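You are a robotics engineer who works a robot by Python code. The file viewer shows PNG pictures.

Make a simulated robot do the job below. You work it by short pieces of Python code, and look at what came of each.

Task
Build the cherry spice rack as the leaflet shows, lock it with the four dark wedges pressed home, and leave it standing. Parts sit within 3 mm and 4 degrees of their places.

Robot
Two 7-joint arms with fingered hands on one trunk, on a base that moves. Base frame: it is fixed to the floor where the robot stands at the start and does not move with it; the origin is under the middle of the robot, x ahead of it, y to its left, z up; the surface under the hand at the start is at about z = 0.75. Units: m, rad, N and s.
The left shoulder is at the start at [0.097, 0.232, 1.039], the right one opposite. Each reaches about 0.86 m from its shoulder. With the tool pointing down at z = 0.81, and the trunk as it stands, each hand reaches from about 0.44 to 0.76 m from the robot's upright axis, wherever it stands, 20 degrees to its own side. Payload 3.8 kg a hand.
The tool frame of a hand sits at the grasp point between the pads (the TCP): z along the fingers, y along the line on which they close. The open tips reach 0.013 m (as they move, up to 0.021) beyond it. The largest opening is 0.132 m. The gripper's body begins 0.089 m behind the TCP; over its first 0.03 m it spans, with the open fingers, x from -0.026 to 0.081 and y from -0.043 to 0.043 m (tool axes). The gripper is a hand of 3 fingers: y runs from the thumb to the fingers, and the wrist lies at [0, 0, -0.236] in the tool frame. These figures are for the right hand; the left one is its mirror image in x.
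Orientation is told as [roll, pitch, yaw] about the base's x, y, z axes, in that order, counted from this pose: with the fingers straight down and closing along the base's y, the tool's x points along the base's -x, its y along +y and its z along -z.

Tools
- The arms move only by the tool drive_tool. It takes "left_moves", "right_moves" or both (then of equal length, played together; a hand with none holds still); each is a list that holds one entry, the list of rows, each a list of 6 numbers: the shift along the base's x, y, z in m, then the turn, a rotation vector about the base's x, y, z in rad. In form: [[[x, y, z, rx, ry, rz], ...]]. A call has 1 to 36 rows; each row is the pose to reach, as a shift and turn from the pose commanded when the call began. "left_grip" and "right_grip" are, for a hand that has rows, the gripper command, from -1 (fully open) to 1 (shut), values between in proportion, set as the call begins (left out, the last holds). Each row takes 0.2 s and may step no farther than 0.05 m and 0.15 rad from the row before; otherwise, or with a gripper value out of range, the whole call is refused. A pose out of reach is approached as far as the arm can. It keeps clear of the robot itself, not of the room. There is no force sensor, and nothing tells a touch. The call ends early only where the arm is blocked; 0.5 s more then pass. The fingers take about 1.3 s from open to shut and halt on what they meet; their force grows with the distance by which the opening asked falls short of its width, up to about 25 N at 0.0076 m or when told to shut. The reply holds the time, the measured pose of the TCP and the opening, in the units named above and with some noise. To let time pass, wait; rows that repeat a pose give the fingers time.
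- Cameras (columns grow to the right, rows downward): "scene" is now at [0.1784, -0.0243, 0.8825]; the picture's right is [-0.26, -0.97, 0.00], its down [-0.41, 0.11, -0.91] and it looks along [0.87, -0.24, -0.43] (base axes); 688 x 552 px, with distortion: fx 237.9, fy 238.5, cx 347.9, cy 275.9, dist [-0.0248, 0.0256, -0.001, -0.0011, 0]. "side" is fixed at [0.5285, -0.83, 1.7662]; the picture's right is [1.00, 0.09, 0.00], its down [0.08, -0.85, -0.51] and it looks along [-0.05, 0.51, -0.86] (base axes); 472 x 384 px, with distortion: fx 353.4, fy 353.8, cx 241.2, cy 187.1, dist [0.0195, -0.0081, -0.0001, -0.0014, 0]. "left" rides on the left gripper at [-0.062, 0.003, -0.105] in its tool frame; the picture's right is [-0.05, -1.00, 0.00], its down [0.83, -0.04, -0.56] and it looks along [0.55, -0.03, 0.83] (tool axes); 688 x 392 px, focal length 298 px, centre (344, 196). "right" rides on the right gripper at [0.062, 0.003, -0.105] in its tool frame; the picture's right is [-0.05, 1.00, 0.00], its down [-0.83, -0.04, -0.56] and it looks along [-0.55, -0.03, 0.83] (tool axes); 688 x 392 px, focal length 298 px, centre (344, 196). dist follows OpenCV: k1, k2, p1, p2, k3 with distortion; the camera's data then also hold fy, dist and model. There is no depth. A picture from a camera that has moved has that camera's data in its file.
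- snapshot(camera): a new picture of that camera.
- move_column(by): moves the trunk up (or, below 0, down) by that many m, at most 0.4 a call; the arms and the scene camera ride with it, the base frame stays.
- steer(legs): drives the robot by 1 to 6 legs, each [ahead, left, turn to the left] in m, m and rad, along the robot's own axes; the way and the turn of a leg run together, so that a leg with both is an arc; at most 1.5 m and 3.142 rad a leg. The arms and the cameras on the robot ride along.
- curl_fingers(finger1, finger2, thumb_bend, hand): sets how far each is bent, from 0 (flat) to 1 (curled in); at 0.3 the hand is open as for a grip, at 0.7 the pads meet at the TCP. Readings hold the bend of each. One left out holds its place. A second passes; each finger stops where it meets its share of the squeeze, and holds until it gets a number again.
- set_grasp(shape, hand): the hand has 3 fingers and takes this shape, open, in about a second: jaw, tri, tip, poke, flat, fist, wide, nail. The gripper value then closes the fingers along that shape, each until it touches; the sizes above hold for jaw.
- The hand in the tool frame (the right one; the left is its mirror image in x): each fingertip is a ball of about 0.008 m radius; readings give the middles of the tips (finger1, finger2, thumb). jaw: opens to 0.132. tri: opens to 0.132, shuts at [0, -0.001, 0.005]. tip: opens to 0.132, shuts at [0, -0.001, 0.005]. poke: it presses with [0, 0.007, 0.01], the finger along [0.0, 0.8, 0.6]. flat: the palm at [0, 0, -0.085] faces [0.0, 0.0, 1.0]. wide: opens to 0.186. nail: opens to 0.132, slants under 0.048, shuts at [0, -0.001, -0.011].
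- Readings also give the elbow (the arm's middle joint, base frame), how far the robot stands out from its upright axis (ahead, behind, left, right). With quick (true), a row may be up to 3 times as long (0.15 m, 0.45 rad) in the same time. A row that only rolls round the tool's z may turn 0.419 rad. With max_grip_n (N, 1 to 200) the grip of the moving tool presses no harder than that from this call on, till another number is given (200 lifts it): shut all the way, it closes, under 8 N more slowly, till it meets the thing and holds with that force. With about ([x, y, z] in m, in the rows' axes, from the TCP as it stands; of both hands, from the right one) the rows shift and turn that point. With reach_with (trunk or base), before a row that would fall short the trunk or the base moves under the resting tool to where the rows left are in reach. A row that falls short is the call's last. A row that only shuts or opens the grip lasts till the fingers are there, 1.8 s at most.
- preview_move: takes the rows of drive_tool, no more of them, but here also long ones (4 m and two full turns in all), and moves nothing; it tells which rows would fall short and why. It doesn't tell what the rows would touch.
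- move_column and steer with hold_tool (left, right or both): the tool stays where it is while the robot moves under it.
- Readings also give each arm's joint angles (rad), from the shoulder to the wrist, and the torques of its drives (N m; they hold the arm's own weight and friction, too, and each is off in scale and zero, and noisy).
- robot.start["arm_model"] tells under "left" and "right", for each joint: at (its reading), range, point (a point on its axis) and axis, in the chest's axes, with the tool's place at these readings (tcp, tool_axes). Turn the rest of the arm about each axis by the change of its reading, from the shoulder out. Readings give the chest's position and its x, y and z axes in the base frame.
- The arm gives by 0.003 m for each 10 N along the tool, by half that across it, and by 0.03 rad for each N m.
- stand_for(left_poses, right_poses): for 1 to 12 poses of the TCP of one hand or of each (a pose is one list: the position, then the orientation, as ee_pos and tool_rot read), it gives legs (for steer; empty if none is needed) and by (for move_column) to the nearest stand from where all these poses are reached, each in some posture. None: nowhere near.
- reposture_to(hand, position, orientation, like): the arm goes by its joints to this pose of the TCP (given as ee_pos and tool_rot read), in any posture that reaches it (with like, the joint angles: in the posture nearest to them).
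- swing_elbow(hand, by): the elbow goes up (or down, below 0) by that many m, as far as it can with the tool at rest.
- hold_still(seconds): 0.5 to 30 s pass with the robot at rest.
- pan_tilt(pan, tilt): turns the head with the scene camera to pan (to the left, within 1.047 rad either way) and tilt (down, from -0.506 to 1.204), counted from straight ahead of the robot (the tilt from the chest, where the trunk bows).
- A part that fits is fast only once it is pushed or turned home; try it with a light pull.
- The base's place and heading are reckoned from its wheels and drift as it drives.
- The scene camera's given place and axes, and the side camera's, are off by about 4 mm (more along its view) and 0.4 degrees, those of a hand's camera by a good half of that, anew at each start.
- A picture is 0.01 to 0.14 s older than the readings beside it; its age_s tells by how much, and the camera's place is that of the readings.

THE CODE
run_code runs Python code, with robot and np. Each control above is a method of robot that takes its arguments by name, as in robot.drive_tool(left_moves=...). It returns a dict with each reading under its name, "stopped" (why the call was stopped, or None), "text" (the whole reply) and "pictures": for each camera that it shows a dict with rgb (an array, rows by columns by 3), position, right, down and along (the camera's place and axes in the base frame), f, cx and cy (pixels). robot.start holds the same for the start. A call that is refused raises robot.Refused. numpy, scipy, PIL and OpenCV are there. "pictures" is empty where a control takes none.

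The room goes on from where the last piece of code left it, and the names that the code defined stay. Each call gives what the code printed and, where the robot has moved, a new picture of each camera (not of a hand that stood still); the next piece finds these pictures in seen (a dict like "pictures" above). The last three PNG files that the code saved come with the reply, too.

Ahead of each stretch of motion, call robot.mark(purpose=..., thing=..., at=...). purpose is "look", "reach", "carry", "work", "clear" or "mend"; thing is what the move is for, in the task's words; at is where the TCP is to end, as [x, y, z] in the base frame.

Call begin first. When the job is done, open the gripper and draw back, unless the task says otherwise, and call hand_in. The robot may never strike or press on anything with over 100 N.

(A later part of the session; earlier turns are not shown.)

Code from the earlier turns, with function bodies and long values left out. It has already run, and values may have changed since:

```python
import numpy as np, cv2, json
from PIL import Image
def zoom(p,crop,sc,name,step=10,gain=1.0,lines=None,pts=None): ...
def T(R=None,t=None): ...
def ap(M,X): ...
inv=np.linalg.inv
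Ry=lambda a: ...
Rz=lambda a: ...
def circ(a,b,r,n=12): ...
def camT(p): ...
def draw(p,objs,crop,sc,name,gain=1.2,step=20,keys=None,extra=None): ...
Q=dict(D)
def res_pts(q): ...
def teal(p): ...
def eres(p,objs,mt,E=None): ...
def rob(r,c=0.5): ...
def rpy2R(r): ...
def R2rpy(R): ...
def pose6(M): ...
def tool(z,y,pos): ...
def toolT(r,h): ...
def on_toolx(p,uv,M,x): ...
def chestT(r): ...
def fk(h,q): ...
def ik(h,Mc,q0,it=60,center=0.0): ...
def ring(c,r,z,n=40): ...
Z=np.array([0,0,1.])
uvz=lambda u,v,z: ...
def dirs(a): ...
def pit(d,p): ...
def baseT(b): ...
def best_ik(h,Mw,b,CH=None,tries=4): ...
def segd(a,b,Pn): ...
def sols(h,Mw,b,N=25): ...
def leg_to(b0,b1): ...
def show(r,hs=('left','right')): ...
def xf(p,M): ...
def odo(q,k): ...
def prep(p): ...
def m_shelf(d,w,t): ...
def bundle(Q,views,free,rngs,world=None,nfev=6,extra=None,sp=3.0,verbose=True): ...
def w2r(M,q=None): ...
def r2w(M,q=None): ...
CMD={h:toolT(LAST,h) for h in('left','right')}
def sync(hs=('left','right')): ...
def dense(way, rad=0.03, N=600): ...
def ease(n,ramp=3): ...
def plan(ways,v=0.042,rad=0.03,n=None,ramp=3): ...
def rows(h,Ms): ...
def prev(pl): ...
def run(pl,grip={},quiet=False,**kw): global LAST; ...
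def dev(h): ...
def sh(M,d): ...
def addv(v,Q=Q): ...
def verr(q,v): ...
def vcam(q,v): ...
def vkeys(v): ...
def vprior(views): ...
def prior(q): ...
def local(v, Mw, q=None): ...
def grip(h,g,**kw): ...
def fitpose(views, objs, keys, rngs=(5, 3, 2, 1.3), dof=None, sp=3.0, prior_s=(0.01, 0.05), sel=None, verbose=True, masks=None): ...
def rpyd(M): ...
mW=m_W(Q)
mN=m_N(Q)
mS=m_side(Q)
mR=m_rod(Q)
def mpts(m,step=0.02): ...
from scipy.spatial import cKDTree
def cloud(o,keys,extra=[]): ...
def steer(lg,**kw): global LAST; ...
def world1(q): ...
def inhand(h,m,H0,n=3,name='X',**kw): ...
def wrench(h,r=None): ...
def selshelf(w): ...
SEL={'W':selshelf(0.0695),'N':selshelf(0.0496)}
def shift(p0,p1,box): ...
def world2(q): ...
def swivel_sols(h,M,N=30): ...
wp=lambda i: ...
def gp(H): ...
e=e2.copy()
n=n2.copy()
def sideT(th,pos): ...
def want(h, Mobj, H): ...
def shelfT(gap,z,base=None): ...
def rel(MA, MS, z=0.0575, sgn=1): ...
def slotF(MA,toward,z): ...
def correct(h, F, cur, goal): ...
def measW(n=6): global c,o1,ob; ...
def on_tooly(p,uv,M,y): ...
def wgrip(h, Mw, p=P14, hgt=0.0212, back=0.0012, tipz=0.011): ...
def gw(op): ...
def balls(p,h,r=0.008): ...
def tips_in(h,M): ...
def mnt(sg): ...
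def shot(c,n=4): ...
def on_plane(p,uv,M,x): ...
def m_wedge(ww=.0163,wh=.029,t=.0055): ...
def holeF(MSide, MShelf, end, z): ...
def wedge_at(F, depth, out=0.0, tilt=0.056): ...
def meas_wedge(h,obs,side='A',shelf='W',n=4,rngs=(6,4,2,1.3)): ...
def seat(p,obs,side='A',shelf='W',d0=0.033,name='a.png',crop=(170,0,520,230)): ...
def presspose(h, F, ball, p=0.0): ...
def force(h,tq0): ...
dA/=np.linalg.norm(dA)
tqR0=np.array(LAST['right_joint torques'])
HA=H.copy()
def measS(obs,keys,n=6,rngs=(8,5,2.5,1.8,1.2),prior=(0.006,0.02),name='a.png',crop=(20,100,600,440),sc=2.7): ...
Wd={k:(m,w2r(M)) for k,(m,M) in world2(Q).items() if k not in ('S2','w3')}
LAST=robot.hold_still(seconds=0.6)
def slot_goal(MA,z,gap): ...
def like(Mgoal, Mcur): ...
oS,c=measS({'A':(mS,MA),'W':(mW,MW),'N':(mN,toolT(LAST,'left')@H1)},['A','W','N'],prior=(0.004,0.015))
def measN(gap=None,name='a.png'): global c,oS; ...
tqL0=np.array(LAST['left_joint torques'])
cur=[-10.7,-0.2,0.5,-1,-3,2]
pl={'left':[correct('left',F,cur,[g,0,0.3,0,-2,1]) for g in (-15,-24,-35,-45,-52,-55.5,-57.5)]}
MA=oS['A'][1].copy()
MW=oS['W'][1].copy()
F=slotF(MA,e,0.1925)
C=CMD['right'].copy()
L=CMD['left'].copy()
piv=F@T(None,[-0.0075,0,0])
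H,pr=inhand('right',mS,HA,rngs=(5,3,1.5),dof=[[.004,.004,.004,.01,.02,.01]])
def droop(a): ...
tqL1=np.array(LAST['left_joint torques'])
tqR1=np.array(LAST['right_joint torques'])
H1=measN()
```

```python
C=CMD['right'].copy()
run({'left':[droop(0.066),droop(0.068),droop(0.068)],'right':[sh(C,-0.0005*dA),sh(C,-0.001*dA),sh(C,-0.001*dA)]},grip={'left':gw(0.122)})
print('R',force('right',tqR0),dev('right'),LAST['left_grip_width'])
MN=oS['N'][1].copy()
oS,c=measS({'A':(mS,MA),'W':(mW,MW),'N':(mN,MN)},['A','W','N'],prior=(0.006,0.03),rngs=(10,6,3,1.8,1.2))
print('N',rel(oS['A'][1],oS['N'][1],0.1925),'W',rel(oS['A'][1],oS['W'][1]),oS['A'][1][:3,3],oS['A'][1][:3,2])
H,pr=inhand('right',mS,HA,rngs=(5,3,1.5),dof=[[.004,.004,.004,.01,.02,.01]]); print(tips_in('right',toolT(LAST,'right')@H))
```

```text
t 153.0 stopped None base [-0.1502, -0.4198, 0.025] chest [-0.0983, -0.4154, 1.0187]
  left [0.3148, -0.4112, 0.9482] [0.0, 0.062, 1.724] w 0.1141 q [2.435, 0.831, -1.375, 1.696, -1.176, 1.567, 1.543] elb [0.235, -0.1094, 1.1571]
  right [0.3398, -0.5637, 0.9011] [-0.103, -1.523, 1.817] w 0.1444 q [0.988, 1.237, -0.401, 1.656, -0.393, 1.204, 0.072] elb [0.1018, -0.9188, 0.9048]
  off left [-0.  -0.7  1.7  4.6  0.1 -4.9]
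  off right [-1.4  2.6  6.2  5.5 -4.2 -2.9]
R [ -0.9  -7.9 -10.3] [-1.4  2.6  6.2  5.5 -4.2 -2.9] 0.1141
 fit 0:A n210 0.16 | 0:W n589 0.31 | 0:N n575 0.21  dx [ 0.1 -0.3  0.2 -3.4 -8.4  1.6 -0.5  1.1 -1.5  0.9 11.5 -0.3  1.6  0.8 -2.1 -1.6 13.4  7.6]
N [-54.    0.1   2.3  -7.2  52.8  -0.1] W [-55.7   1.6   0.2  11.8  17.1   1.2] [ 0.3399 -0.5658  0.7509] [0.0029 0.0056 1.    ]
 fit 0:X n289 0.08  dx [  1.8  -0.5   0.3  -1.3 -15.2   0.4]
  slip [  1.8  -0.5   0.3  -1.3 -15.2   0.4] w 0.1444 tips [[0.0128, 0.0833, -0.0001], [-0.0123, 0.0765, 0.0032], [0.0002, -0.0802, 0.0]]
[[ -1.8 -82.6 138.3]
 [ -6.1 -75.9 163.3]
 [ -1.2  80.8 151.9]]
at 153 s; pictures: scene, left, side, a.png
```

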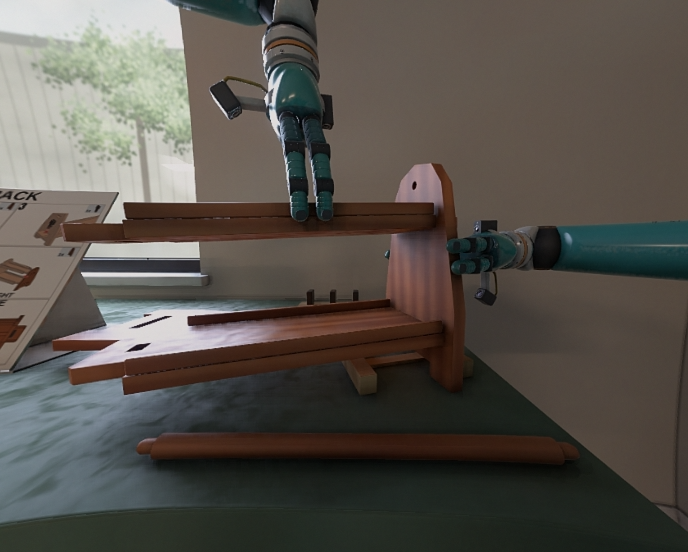

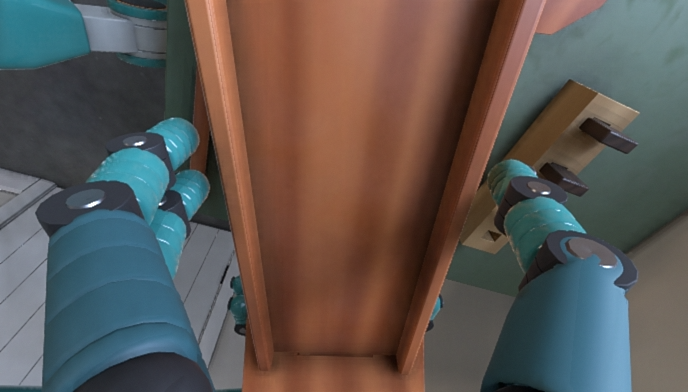

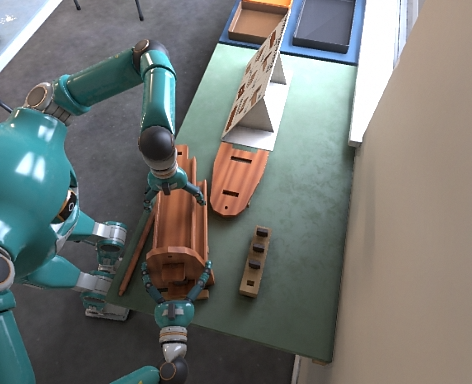

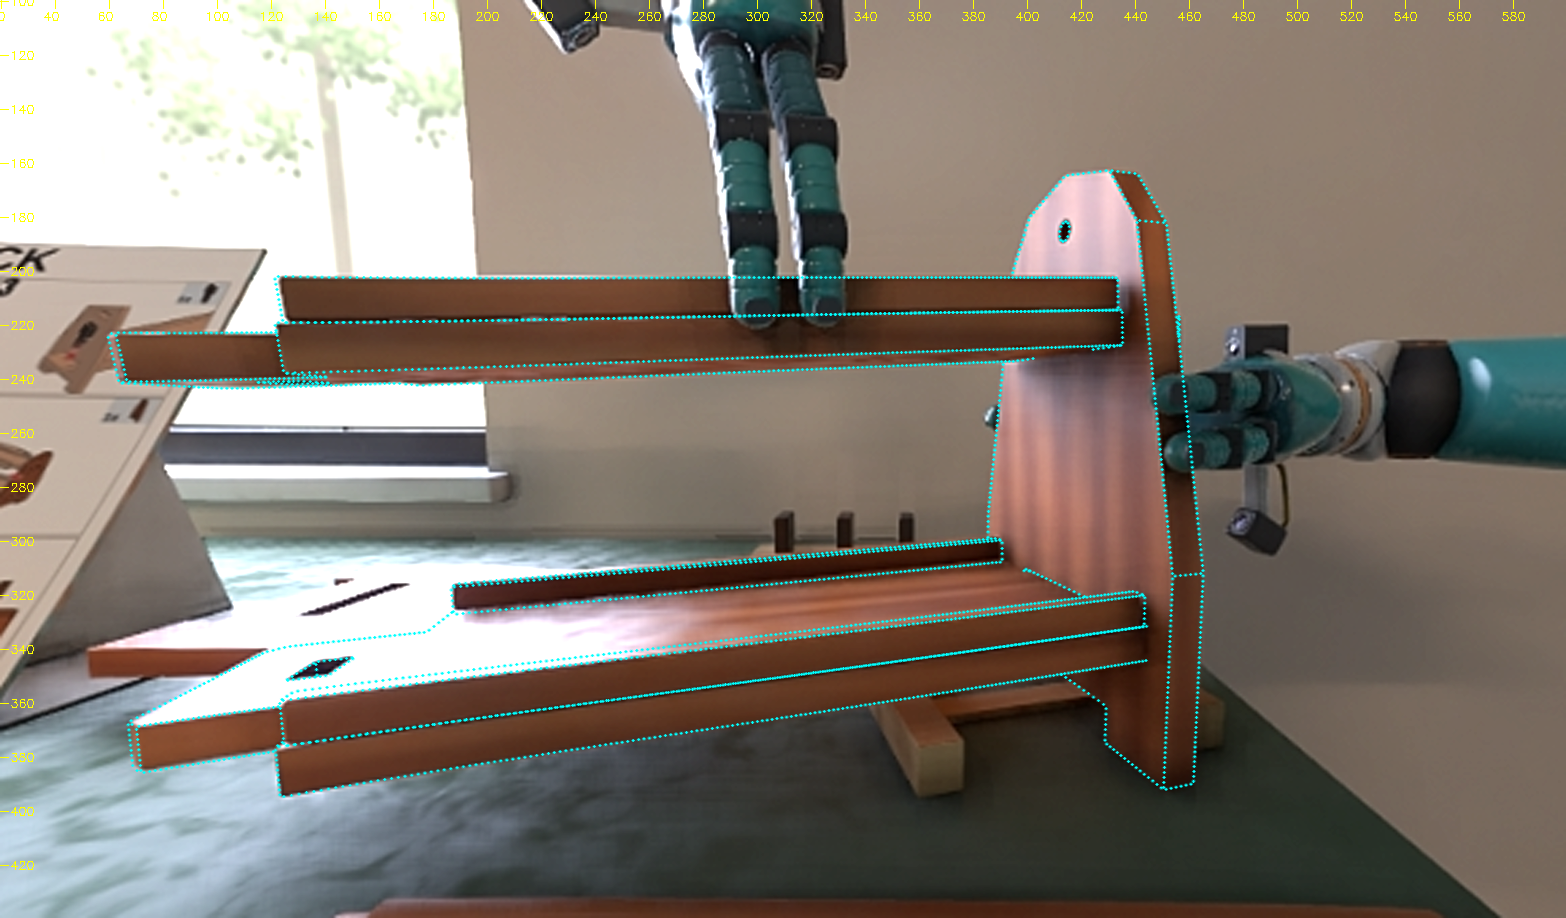

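```python
MA=oS['A'][1].copy(); MW=oS['W'][1].copy(); MN=oS['N'][1].copy(); HA=H.copy()
Wd.update(A=(mS,MA),W=(mW,MW),N=(mN,MN))
c=shot('scene',5); ps=shot('side',5)
oR=fitpose([c,ps],Wd,['rod'],rngs=(4,2.5,1.5),dof=[[.003,.003,.0005,.001,.002,.01]])
draw(c,oR,(100,380,620,500),3,'a.png',keys=['rod'],gain=2)
MR=oR['rod'][1].copy(); print(MR.round(4),c['position'])
eR=MR[:3,0]*np.sign(MR[:3,0]@e); nR=np.cross(eR,Z)
for off in (0.0,-0.04,0.04):
    GR=tool(-Z,-nR,np.r_[(MR[:3,3]+off*eR)[:2],Q['zt']+0.0145])
    L=CMD['left']; ws=[sh(L,0.04*Z),T(GR[:3,:3],np.r_[GR[:2,3],0.985]),sh(GR,0.1*Z),GR]
    r=robot.preview_move(left_moves=rows('left',ws)); print(off,r['text'])
```

```text
fit 0:rod n326 0.29 | 1:rod n106 0.26  dx [-0.6 -0.3 -0.1 -0.   0.2 -0.8]
[[ 0.1454 -0.9894  0.      0.1885]
 [ 0.9894  0.1454  0.0002 -0.4519]
 [-0.0002 -0.      1.      0.7586]
 [ 0.      0.      0.      1.    ]] [ 0.023  -0.4247  0.9062]
0.0 every row is in reach
left fingertips at the last pose, as now bent (base frame): [[0.122, -0.43, 0.761], [0.119, -0.454, 0.761], [0.258, -0.462, 0.762]]
-0.04 every row is in reach
left fingertips at the last pose, as now bent (base frame): [[0.117, -0.47, 0.761], [0.113, -0.494, 0.761], [0.252, -0.502, 0.762]]
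0.04 every row is in reach
left fingertips at the last pose, as now bent (base frame): [[0.128, -0.391, 0.761], [0.125, -0.414, 0.761], [0.264, -0.423, 0.762]]
at 153 s; pictures: scene, side, a.png
```

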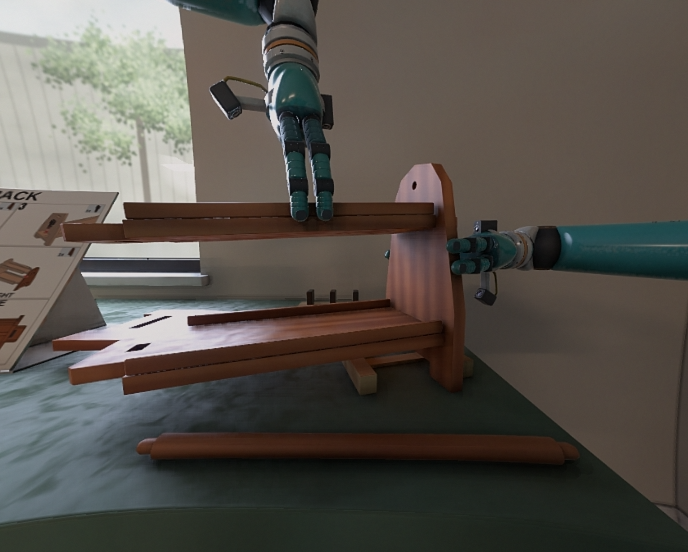

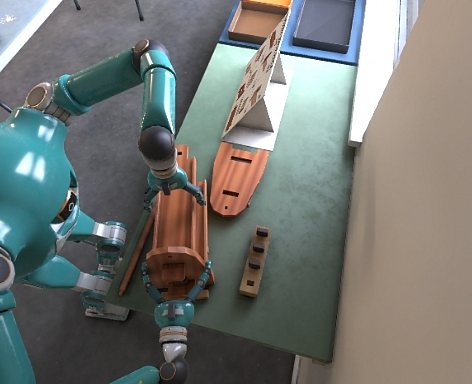

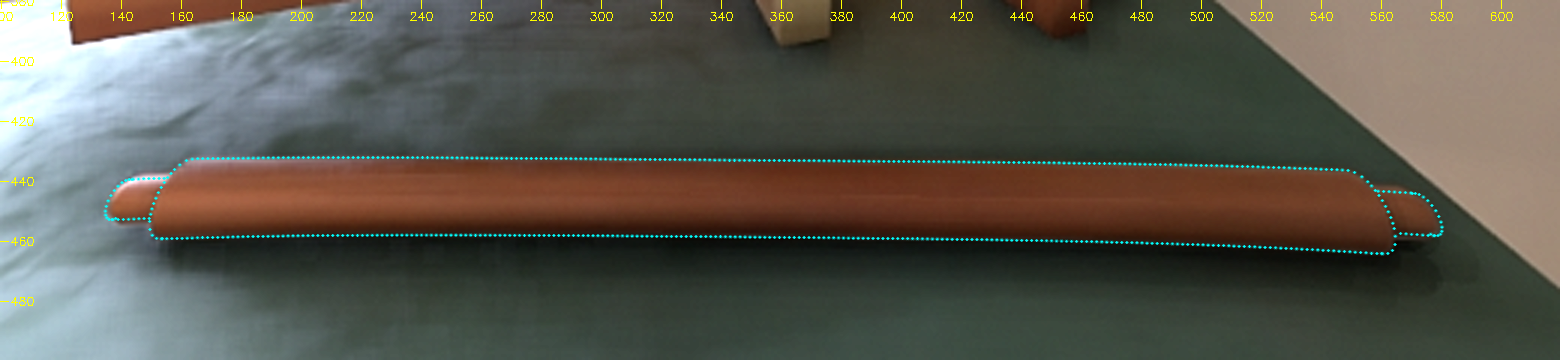

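```python
OFFR=-0.05
GR=tool(-Z,-nR,np.r_[(MR[:3,3]+OFFR*eR)[:2],Q['zt']+0.0145]); PR=sh(GR,0.04*Z)
L=CMD['left'].copy()
robot.mark(purpose='reach',thing='rod',at=[float(x) for x in GR[:3,3]])
run({'left':[sh(L,0.014*Z),sh(L,0.036*Z)]},quiet=True)
top=T(GR[:3,:3],np.r_[GR[:2,3],1.0])
pl=plan({'left':[sh(L,0.055*Z-0.02*n),top,PR]},v=0.04,rad=0.045,ramp=2); prev(pl)
print([np.round(M[:3,3],3).tolist() for M in pl['left']])
run(pl,grip={'left':gw(0.034)})
print(LAST['left_fingertips'],dev('right'),LAST['right_grip_width'])
pL=shot('left',4); c=shot('scene',4)
oR=fitpose([pL],{'rod':(mR,MR)},['rod'],rngs=(8,5,3,1.5),dof=[[.003,.003,.002,.001,.002,.01]])
draw(pL,oR,(0,0,688,392),2.2,'a.png',gain=1.5)
print(tips_in('left',oR['rod'][1]))
```

```text
11 rows: every row is in reach
left fingertips at the last pose, as now bent (base frame): [[0.115, -0.48, 0.801], [0.112, -0.504, 0.801], [0.252, -0.512, 0.802]]
[[0.305, -0.412, 0.992], [0.281, -0.426, 0.998], [0.25, -0.448, 1.001], [0.218, -0.473, 1.0], [0.193, -0.492, 0.992], [0.182, -0.501, 0.966], [0.181, -0.501, 0.927], [0.181, -0.501, 0.887], [0.181, -0.501, 0.847], [0.181, -0.501, 0.817], [0.181, -0.501, 0.805]]
t 156.6 stopped None base [-0.1502, -0.4198, 0.025] chest [-0.0987, -0.4153, 1.0214]
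  left [0.1827, -0.5007, 0.8047] [-0.003, 0.0, 1.427] w 0.0331 q [2.367, 0.466, -1.525, 1.941, -1.386, 1.318, 1.777] elb [0.2537, -0.2174, 1.1112]
  off left [ 1.5  0.7 -0.6 -0.4 -3.   2.1]
[[-0.0122, 0.0244, 0.0051], [0.012, 0.0254, 0.0056], [0.0005, -0.026, 0.0042]] [-1.4  2.7  6.2  4.5 -4.5 -2.9] 0.1441
 fit 0:rod n349 0.20  dx [-2.5 -1.6  2.  -0.   0.3 -0.7]
[[-34.5  24.6  38.8]
 [-58.7  25.6  38.3]
 [-47.  -25.8  39.9]]
at 157 s; pictures: scene, left, side, a.png
```

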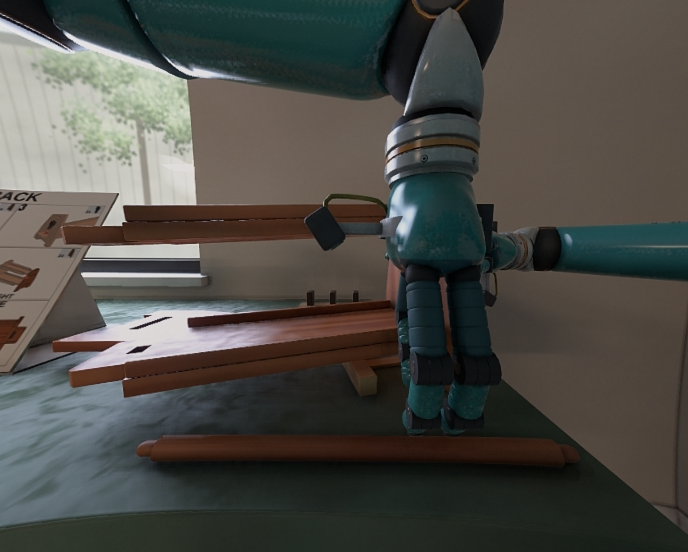

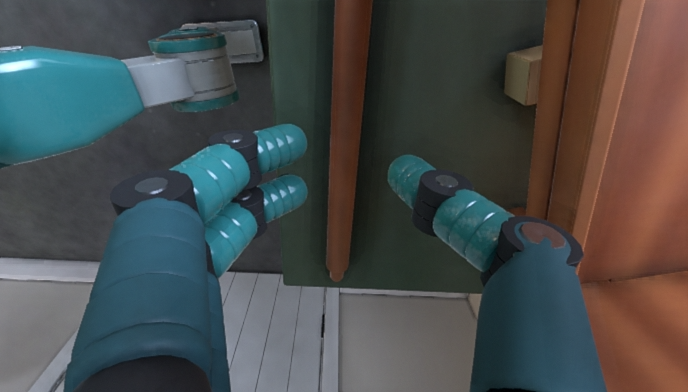

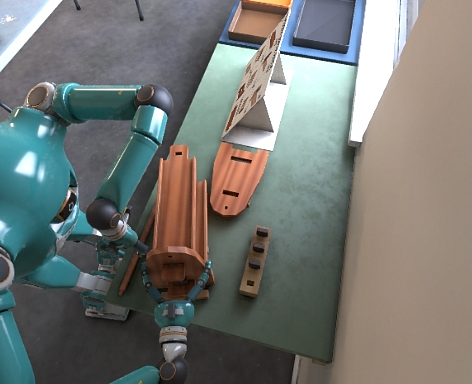

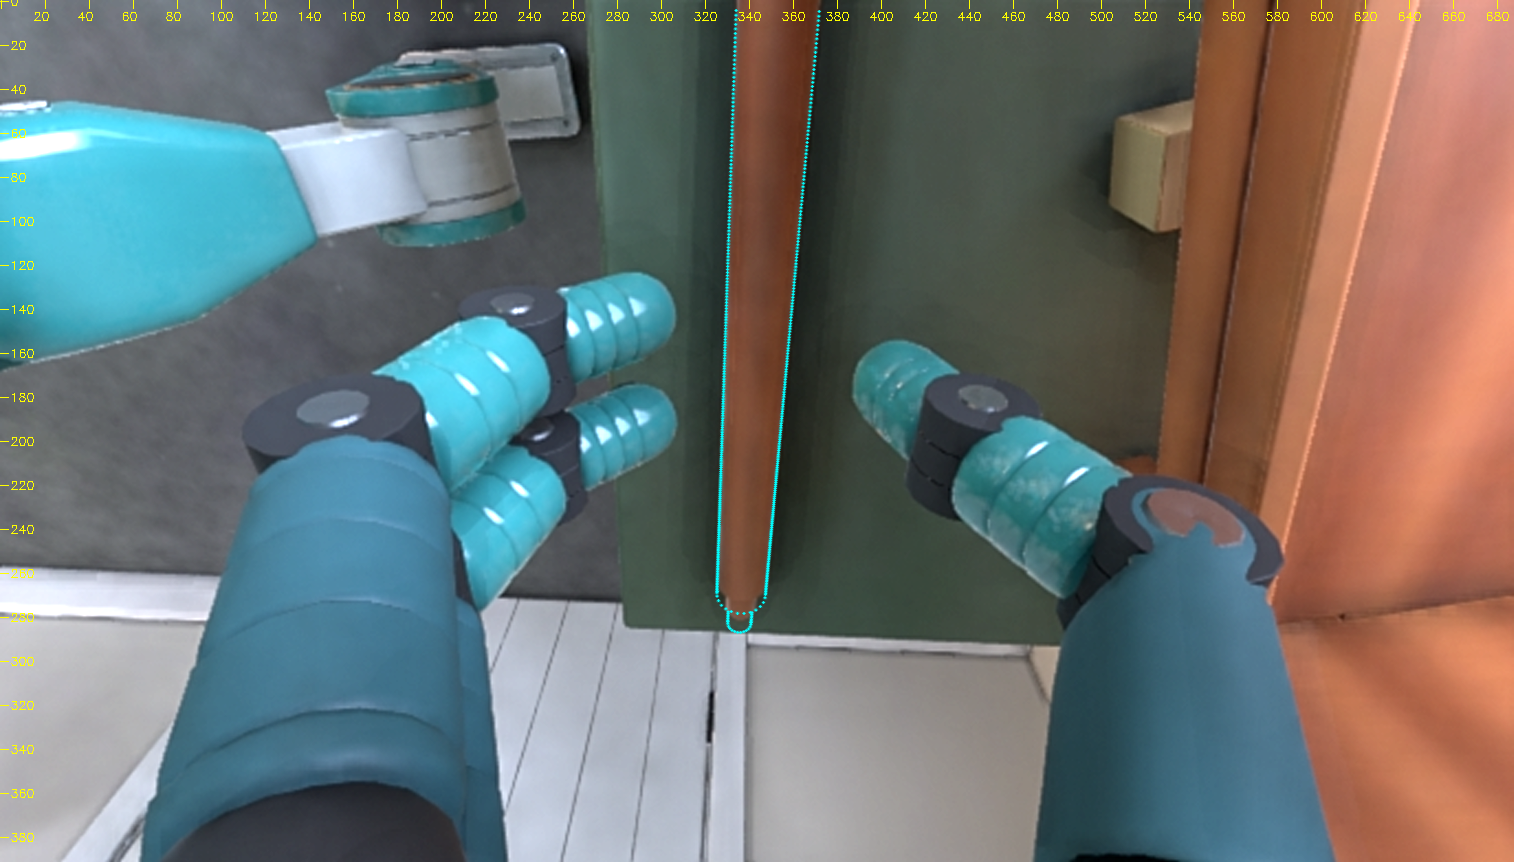

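```python
GR=sh(CMD['left'],-0.0397*Z)
run(plan({'left':[GR]},n=4,ramp=2),grip={'left':gw(0.028)},quiet=True); print(tips_in('left',MR),dev('left'))
grip('left',1)
LAST=robot.hold_still(seconds=0.5); print(LAST['left_grip_width'],tips_in('left',MR),dev('left'))
C=CMD['left'].copy()
HR=inv(toolT(LAST,'left'))@MR
pL=shot('left',4); c=shot('scene',4)
oR=fitpose([pL,c],{'rod':(mR,MR)},['rod'],rngs=(6,4,3,1.5),dof=[[.003,.003,.002,.001,.01,.02]])
draw(pL,oR,(200,100,500,392),3.5,'a.png',gain=2.2)
print(tips_in('left',oR['rod'][1]))
```

```text
[[-37.8  22.   -0.2]
 [-61.   22.7   0.2]
 [-49.5 -23.6   0.9]] [-0.5  0.6 -1.8 -0.4 -3.   2.1]
t 159.2 stopped None base [-0.1502, -0.4198, 0.025] chest [-0.0984, -0.4152, 1.0202]
  left [0.1809, -0.5008, 0.764] [-0.005, 0.0, 1.427] w 0.0129 q [2.325, 0.435, -1.597, 1.939, -1.463, 1.257, 1.801] elb [0.2584, -0.2265, 1.0915]
  off left [-0.3  0.6 -1.6 -0.7 -4.9  2.1]
  tips [[-0.0119, 0.0129, 0.0049], [0.0119, 0.0132, 0.0051], [-0.0003, -0.0141, 0.0031]] [0.67, 0.67, 0.66]
0.0128 [[-37.6  13.3   0.3]
 [-61.4  13.5   0.1]
 [-49.3 -12.7   2.2]] [-0.3  0.6 -1.7 -0.7 -4.9  2.1]
 fit 0:rod n301 0.24 | 1:rod n272 0.22  dx [ 0.3 -0.5 -0.1 -0.   2.1 -0.8]
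[[-37.9  13.7   0.3]
 [-61.7  14.    0.1]
 [-49.6 -12.3   2.2]]
at 160 s; pictures: scene, left, side, a.png
```

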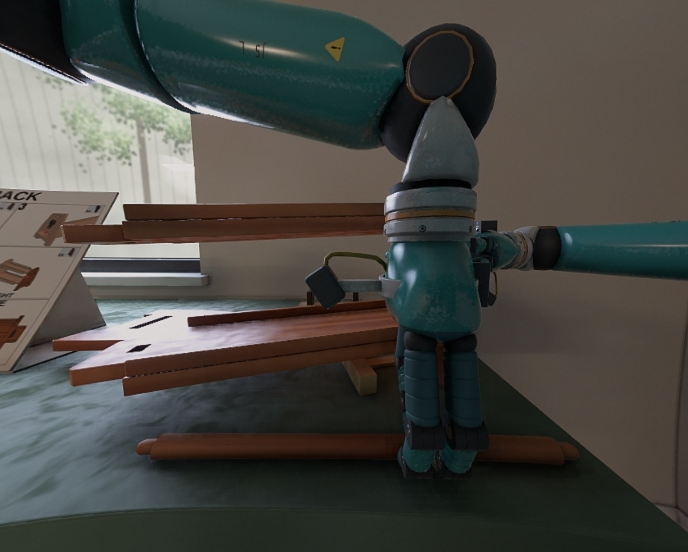

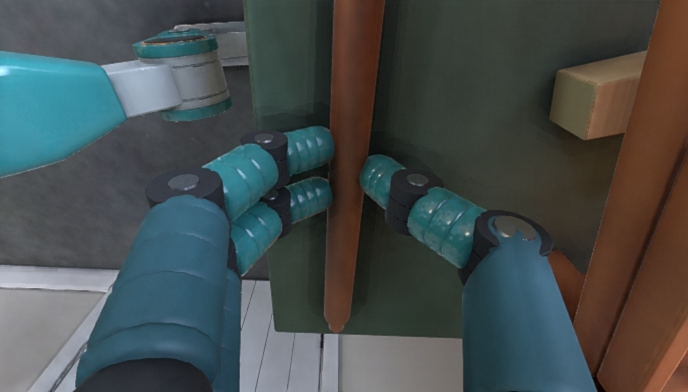

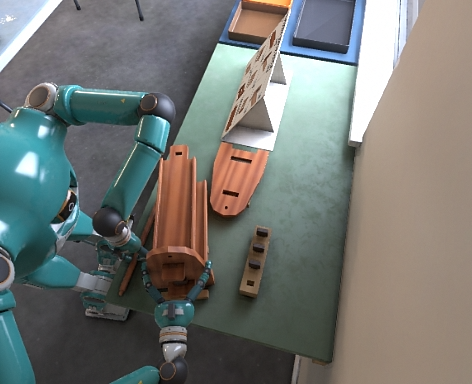

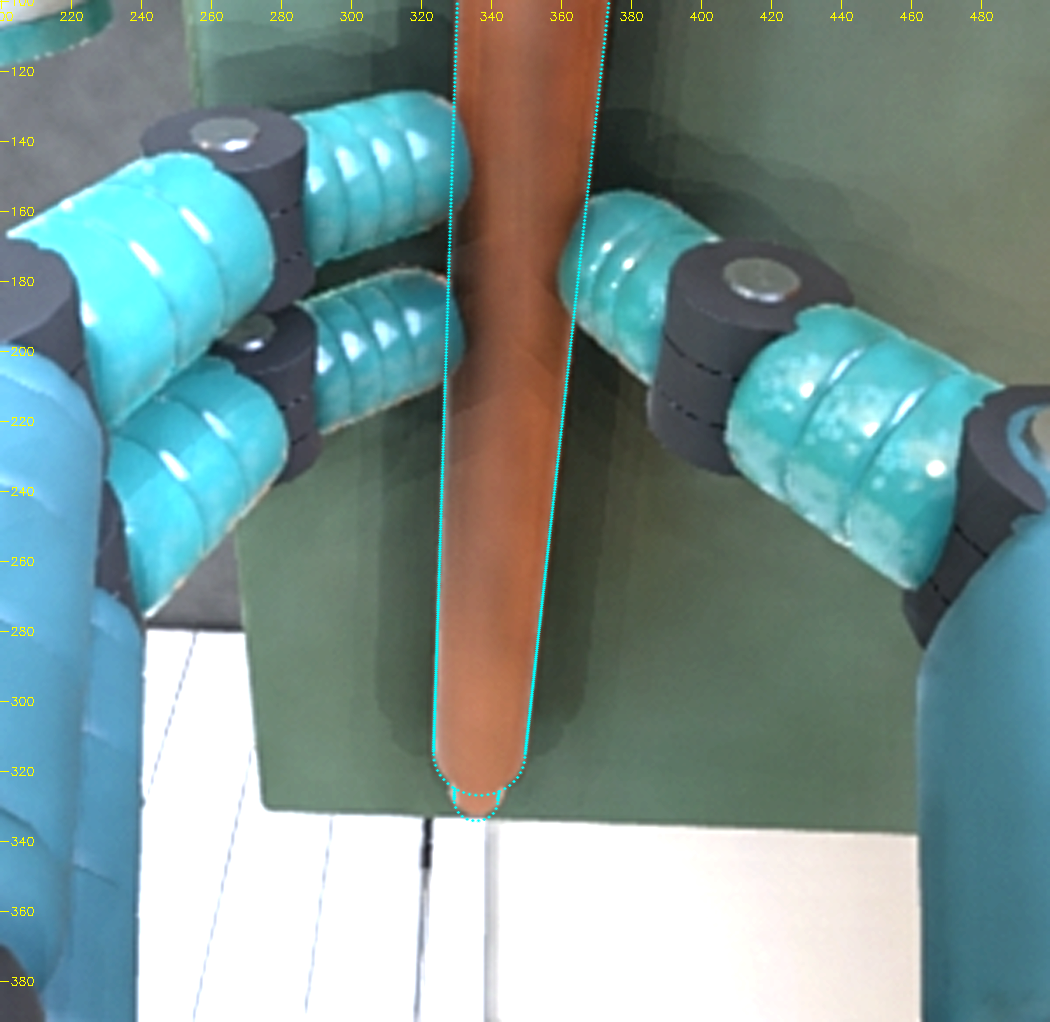

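```python
MR=oR['rod'][1].copy(); HR=inv(toolT(LAST,'left'))@MR
c=shot('scene',8); pL=shot('left',8)
a=draw(c,oR,(535,425,595,475),14,None,gain=2.5,step=10); b=draw(c,oR,(125,425,185,475),14,None,gain=2,step=10)
Image.fromarray(np.hstack([b,a])).save('a.png')
zoom(pL,(315,300,360,345),16,'b.png',gain=2.2)
def rod_goal(MA,gap,droop=0.0):
    F=slotF(MA,e,0.245); return F@T(Ry(droop),[0,0,0])@T(np.eye(3),[0.164+gap,0,0])
GP=like(rod_goal(MA,0.012),MR)@inv(HR)
C=CMD['left'].copy()
def ypose(M,yaw,pos): return T(Rz(yaw)@M[:3,:3],pos)
ws=[ypose(C,0.03,C[:3,3]+[-0.002,0.003,0.03]),ypose(C,0.24,[0.172,-0.452,0.93]),T(GP[:3,:3],[0.205,-0.445,1.012]),sh(GP,0.004*e-0.03*n+0.004*Z),GP]
pl=plan({'left':ws},v=0.036,rad=0.04); prev(pl)
tr=cloud(Wd,['A','W','N'])
hr=cKDTree(ap(toolT(LAST,'right'),np.array([[x,y,z] for x in (-.022,.022) for y,z in ((.09,.01),(.09,-.02),(.08,-.05),(.06,-.09),(.045,-.13))])))
rp=np.array([[x,0,0] for x in np.linspace(-.164,.164,60)])
print([int(tr.query(ap(M@HR,rp))[0].min()*1000)-8 for M in pl['left']]); print([int(hr.query(ap(M@HR,rp))[0].min()*1000)-8 for M in pl['left']])
hp=np.array([[x,y,z] for x in (-.025,0,.025) for y,z in ((.02,.013),(-.02,.013),(.05,-.04),(-.05,-.04),(.045,-.09),(-.045,-.09),(.045,-.13),(-.045,-.13))])
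print([int(tr.query(ap(M,hp))[0].min()*1000) for M in pl['left']]); print(pose6(GP))
```

```text
14 rows: every row is in reach
left fingertips at the last pose, as now bent (base frame): [[0.305, -0.423, 0.996], [0.309, -0.446, 0.996], [0.333, -0.431, 0.998]]
[22, 12, 19, 37, 66, 73, 73, 65, 51, 29, 9, 14, 5, 4]
[125, 111, 92, 73, 64, 59, 51, 58, 69, 74, 81, 94, 104, 109]
[21, 23, 39, 50, 47, 46, 51, 60, 51, 41, 37, 32, 34, 37]
[0.3194025184035519, -0.4323207715934456, 1.0004495862407308, -0.0012916332467314273, 0.00279801077034314, 1.7271286310099478]
at 160 s; pictures: scene, side, a.png, b.png
```

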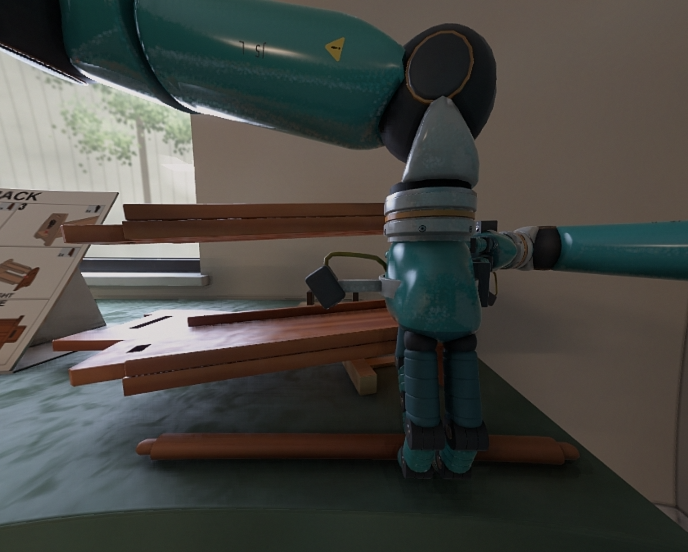

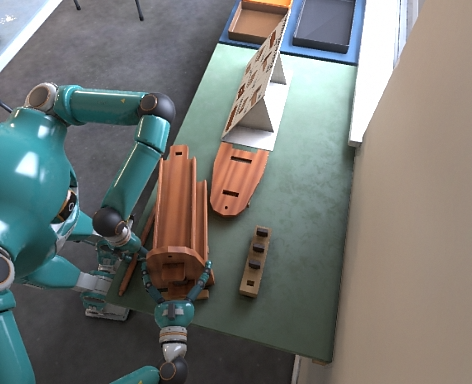

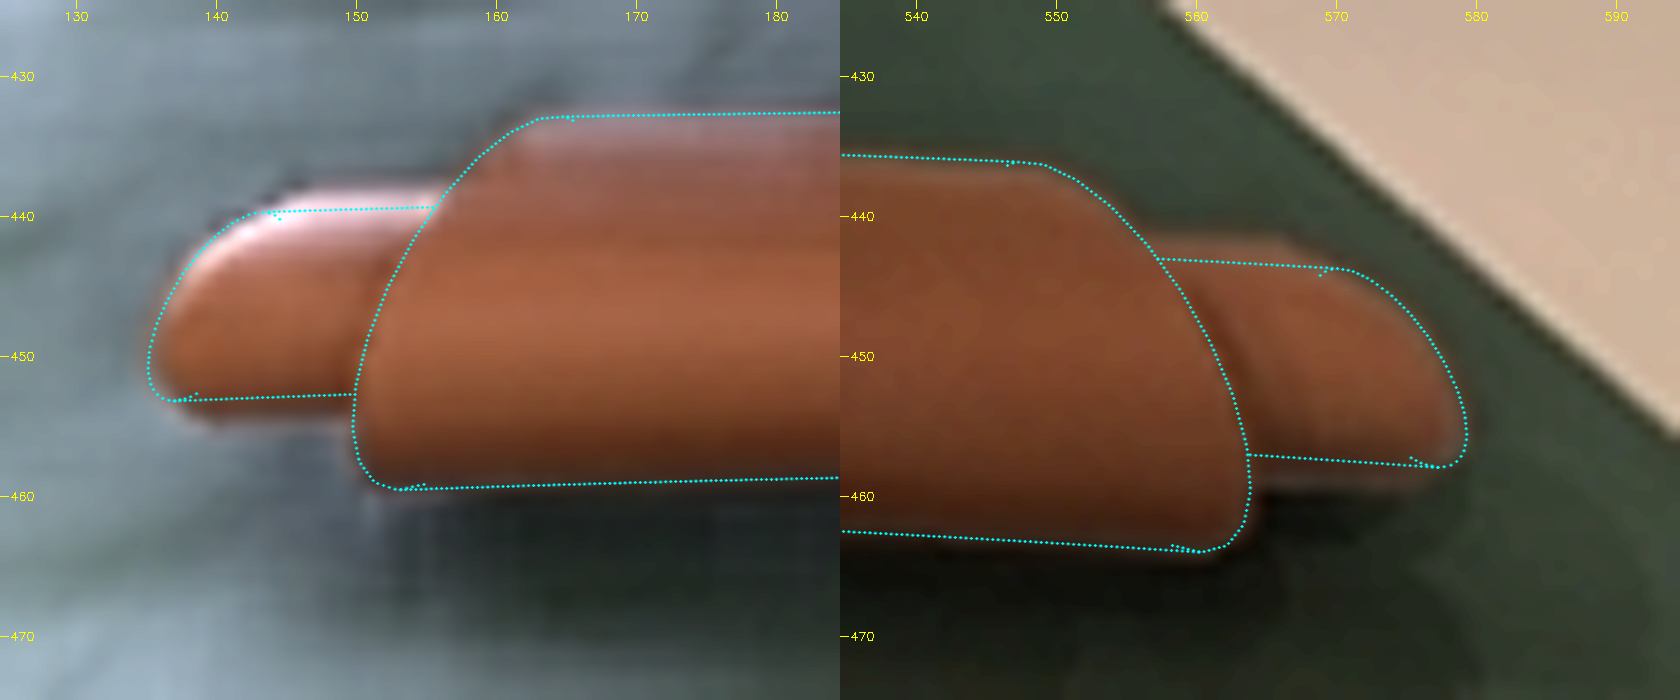

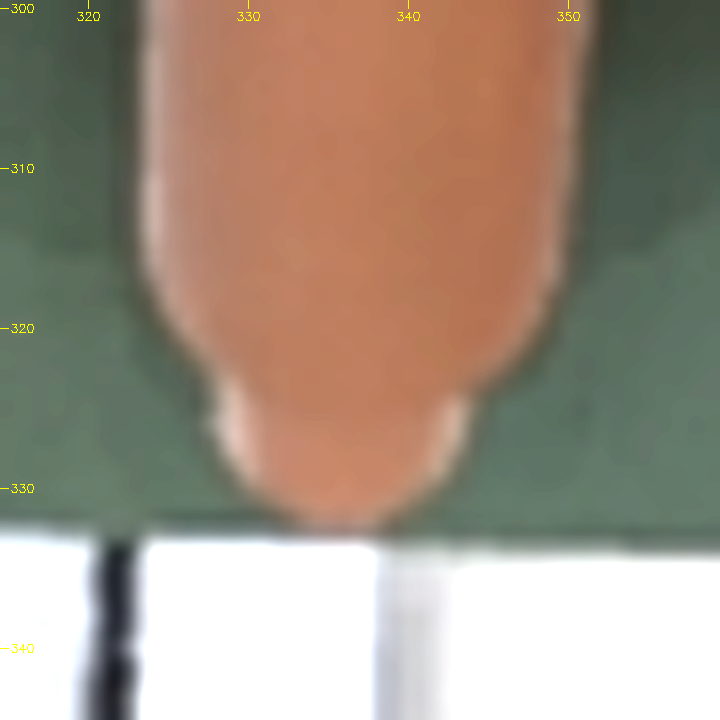

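```python
mR=[([circ(0,0,0.008,24)],0,-0.15,0.15,True),([circ(0,0,0.0049,24)],0,-0.1622,0.1622,True),([circ(0,0,0.0037,24)],0,-0.1637,0.1637,True)]
ws=[ypose(C,0.05,C[:3,3]+[-0.002,0.003,0.03]),ypose(C,0.24,[0.172,-0.445,0.93]),T(GP[:3,:3],[0.205,-0.428,1.012]),sh(GP,0.012*e-0.02*n+0.003*Z),GP]
pl=plan({'left':ws},v=0.036,rad=0.035); prev(pl)
print([int(tr.query(ap(M@HR,rp))[0].min()*1000)-8 for M in pl['left']])
robot.mark(purpose='carry',thing='rod',at=[float(x) for x in (like(rod_goal(MA,-0.014),MR)@inv(HR))[:3,3]])
run(pl)
def relR(MA,MR):
    F=slotF(MA,e,0.245); Mr=like(MR,F); a_=inv(F)[:3,:3]@Mr[:3,0]; tp=ap(inv(F)@Mr,[-0.164,0,0])
    return np.round(np.r_[tp,0,-a_[2],a_[1]]*1000,1)
def measR(held=True,name='a.png',crop=(300,140,480,240),sc=8.5,prior=0.003,ang=0.02,rngs=(5,3,1.8,1.2)):
    global oS,c,pL,oL
    M0=toolT(LAST,'left')@HR if held else MR
    c=shot('scene',6); pL=shot('left',5)
    ob={'A':(mS,MA),'W':(mW,MW),'N':(mN,MN),'rod':(mR,M0)}
    dof=[[.004,.004,.004,.015,.015,.015]]*3+[[prior,prior,prior,.0001,ang,ang]]
    oS=fitpose([c],ob,['A','W','N','rod'],rngs=rngs,sel=SEL,dof=dof)
    oL=fitpose([pL],oS,[('A','N'),'rod'],rngs=(6,4,2,1.3),sel=SEL,dof=[[.003,.003,.003,.006,.006,.006],[.003,.003,.002,.0001,.004,.01]])
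    draw(c,oS,crop,sc,name,gain=1.6); draw(pL,oL,(240,250,440,392),6,'b.png',gain=1.6)
    print('scene',relR(oS['A'][1],oS['rod'][1]),'left cam',relR(oL['A'][1],oL['rod'][1]),'hand',relR(oS['A'][1],M0))
    print('A',oS['A'][1][:3,3],oS['A'][1][:3,2],'N',rel(oS['A'][1],oS['N'][1],0.1925),'W',rel(oS['A'][1],oS['W'][1]))
measR()
```

```text
14 rows: every row is in reach
left fingertips at the last pose, as now bent (base frame): [[0.305, -0.423, 0.996], [0.309, -0.446, 0.996], [0.333, -0.431, 0.998]]
[22, 14, 22, 39, 67, 74, 73, 67, 56, 36, 19, 20, 7, 4]
t 162.8 stopped None base [-0.1502, -0.4198, 0.025] chest [-0.0984, -0.4151, 1.0199]
  left [0.3184, -0.4323, 1.001] [0.0, 0.003, 1.725] w 0.0128 q [2.548, 0.714, -1.374, 1.485, -1.105, 1.707, 1.494] elb [0.2278, -0.1538, 1.1826]
  off left [-1.   0.   0.6 -0.4  1.2 -2.1]
 fit 0:A n196 0.15 | 0:W n583 0.29 | 0:N n611 0.23 | 0:rod n286 0.31  dx [ 0.1 -0.2  0.1 -1.4 -3.8 -0.9 -0.1 -0.1 -0.7  0.5  4.   0.8  0.4  0.4 -0.8 -0.6  4.8 -1.1  0.7 -0.  -1.1  0.   6.7 -1.1]
 fit 0:A n165 0.32 | 0:N n255 0.25 | 0:rod n300 0.22  dx [-0.4  0.   0.1  2.   1.8 -4.7 -1.5 -0.  -0.3  0.   0.4  5.2]
scene [12.   1.5  0.6  0.   3.1 -2.4] left cam [10.5  0.3  0.2  0.   5.2  7.5] hand [11.3  1.4  0.6  0.  -3.6 -1.3]
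A [ 0.3397 -0.5659  0.7509] [0.0036 0.0096 0.9999] N [-54.2   0.7   2.2  -9.2  53.8  -0.4] W [-55.8   1.2   0.   11.   17.3   2.9]
at 163 s; pictures: scene, left, side, a.png, b.png
```

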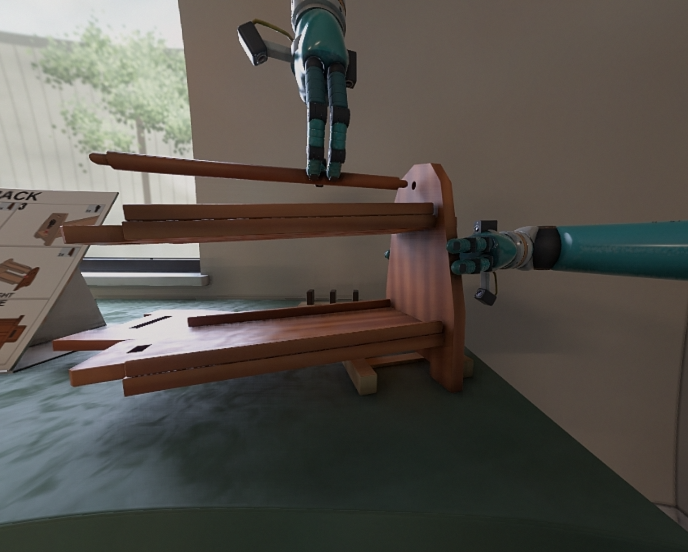

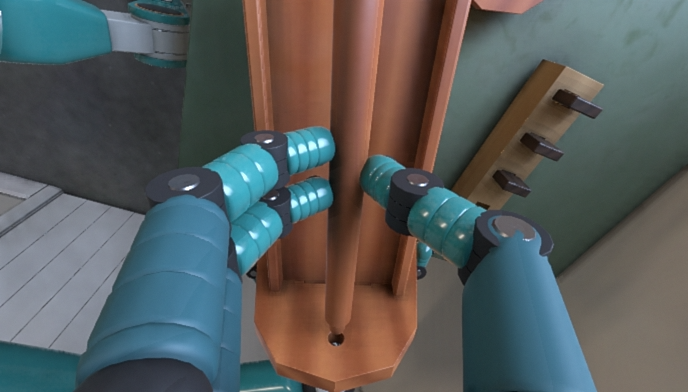

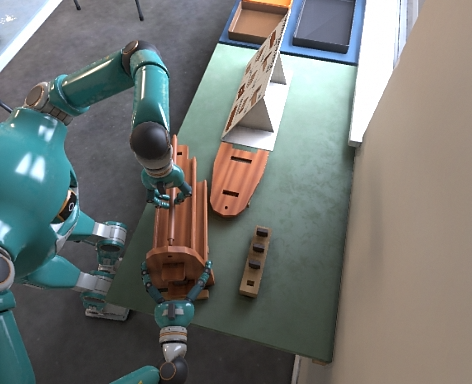

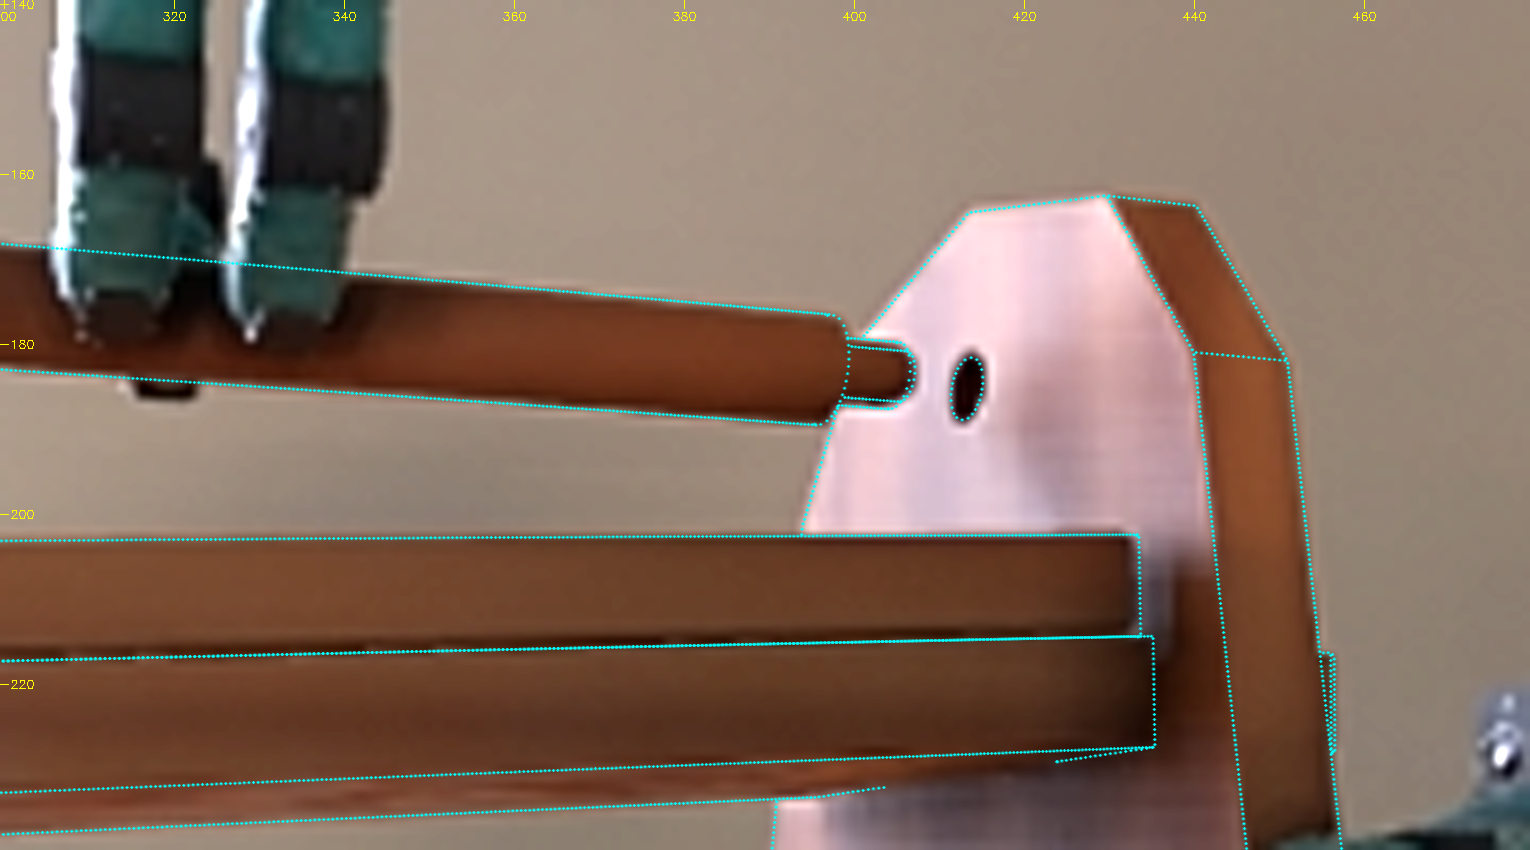

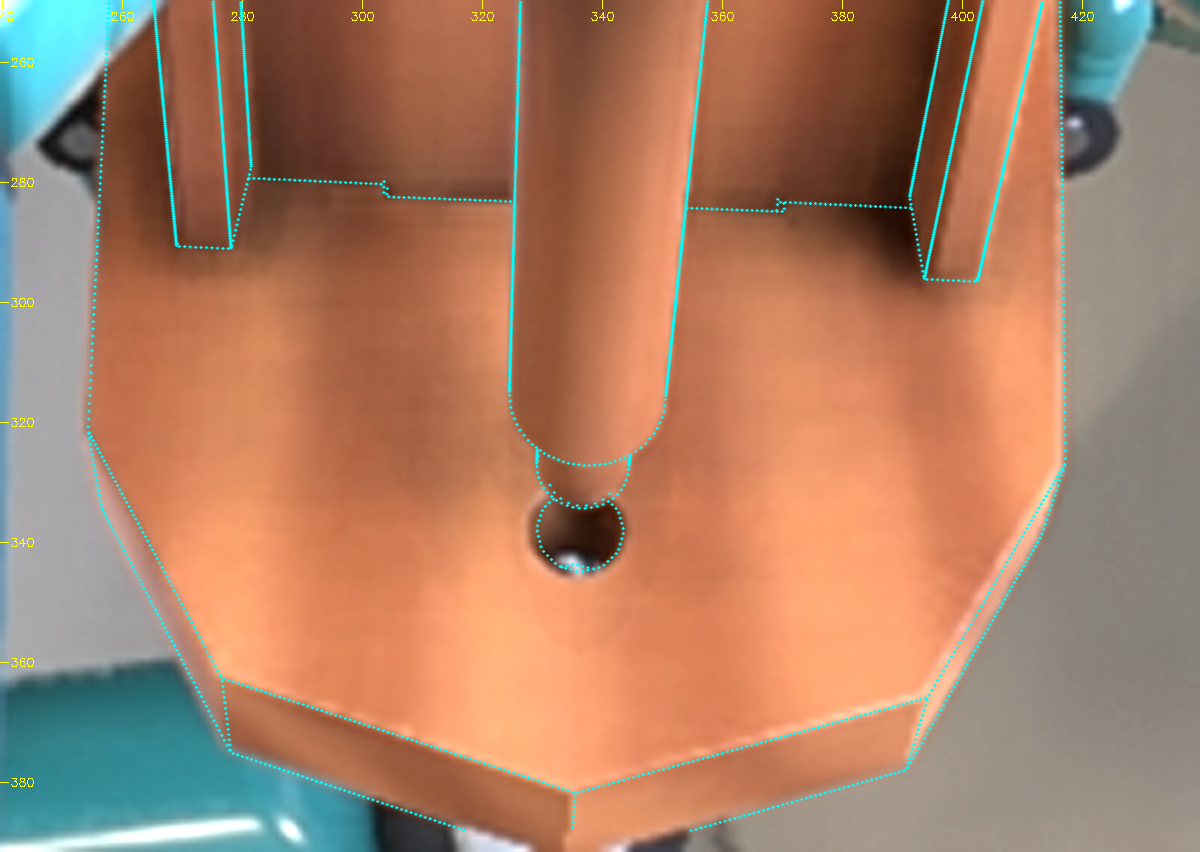

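```python
MA=oS['A'][1].copy(); MW=oS['W'][1].copy(); MN=oS['N'][1].copy(); F=slotF(MA,e,0.245)
tqL0=np.array(LAST['left_joint torques']); tqR1=np.array(LAST['right_joint torques'])
cur=[11.2,0.3,0.5,0,3,3]
run({'left':[correct('left',F,cur,[g,0,0,0,2,1]) for g in (8,3.5,0,-3,-6)]})
print('force L',force('left',tqL0),'R',force('right',tqR1),dev('right'))
measR()
```

```text
t 164.1 stopped None base [-0.1502, -0.4198, 0.025] chest [-0.0984, -0.4152, 1.0199]
  left [0.3223, -0.4491, 1.0016] [-0.002, 0.003, 1.725] w 0.0127 q [2.555, 0.66, -1.377, 1.424, -1.112, 1.71, 1.487] elb [0.2265, -0.1712, 1.1845]
  off left [-0.2  0.1  1.4 -1.1 -0.9 -0.1]
force L [ 0.  -0.3  0.1] R [ 0.  -0.1  0.1] [-1.5  2.6  6.2  3.6 -4.9 -3.9]
 fit 0:A n190 0.16 | 0:W n584 0.30 | 0:N n613 0.23 | 0:rod n244 0.27  dx [ 0.3  0.  -0.1  0.2  0.  -0.5 -0.1 -0.3 -0.  -0.2 -0.3  0.3 -0.2  0.   0.   0.5 -0.5 -0.4  0.1 -0.7 -1.7  0.   7.  -2.3]
 fit 0:A n180 0.25 | 0:N n225 0.31 | 0:rod n271 0.22  dx [-0.7  0.1  0.8  2.2  3.  -6.  -0.8  0.1 -0.   0.  -0.1 -2.5]
scene [-5.5 -0.3  0.6  0.   3.4 -3.1] left cam [-6.1 -0.3 -0.3  0.   6.2  0.5] hand [-5.6  0.   1.1  0.  -3.6 -0.8]
A [ 0.3398 -0.5662  0.7508] [0.0034 0.0095 0.9999] N [-54.2   0.7   2.3  -8.4  53.3  -0.3] W [-55.7   0.8   0.   11.   17.1   3.6]
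at 164 s; pictures: scene, left, side, a.png, b.png
```

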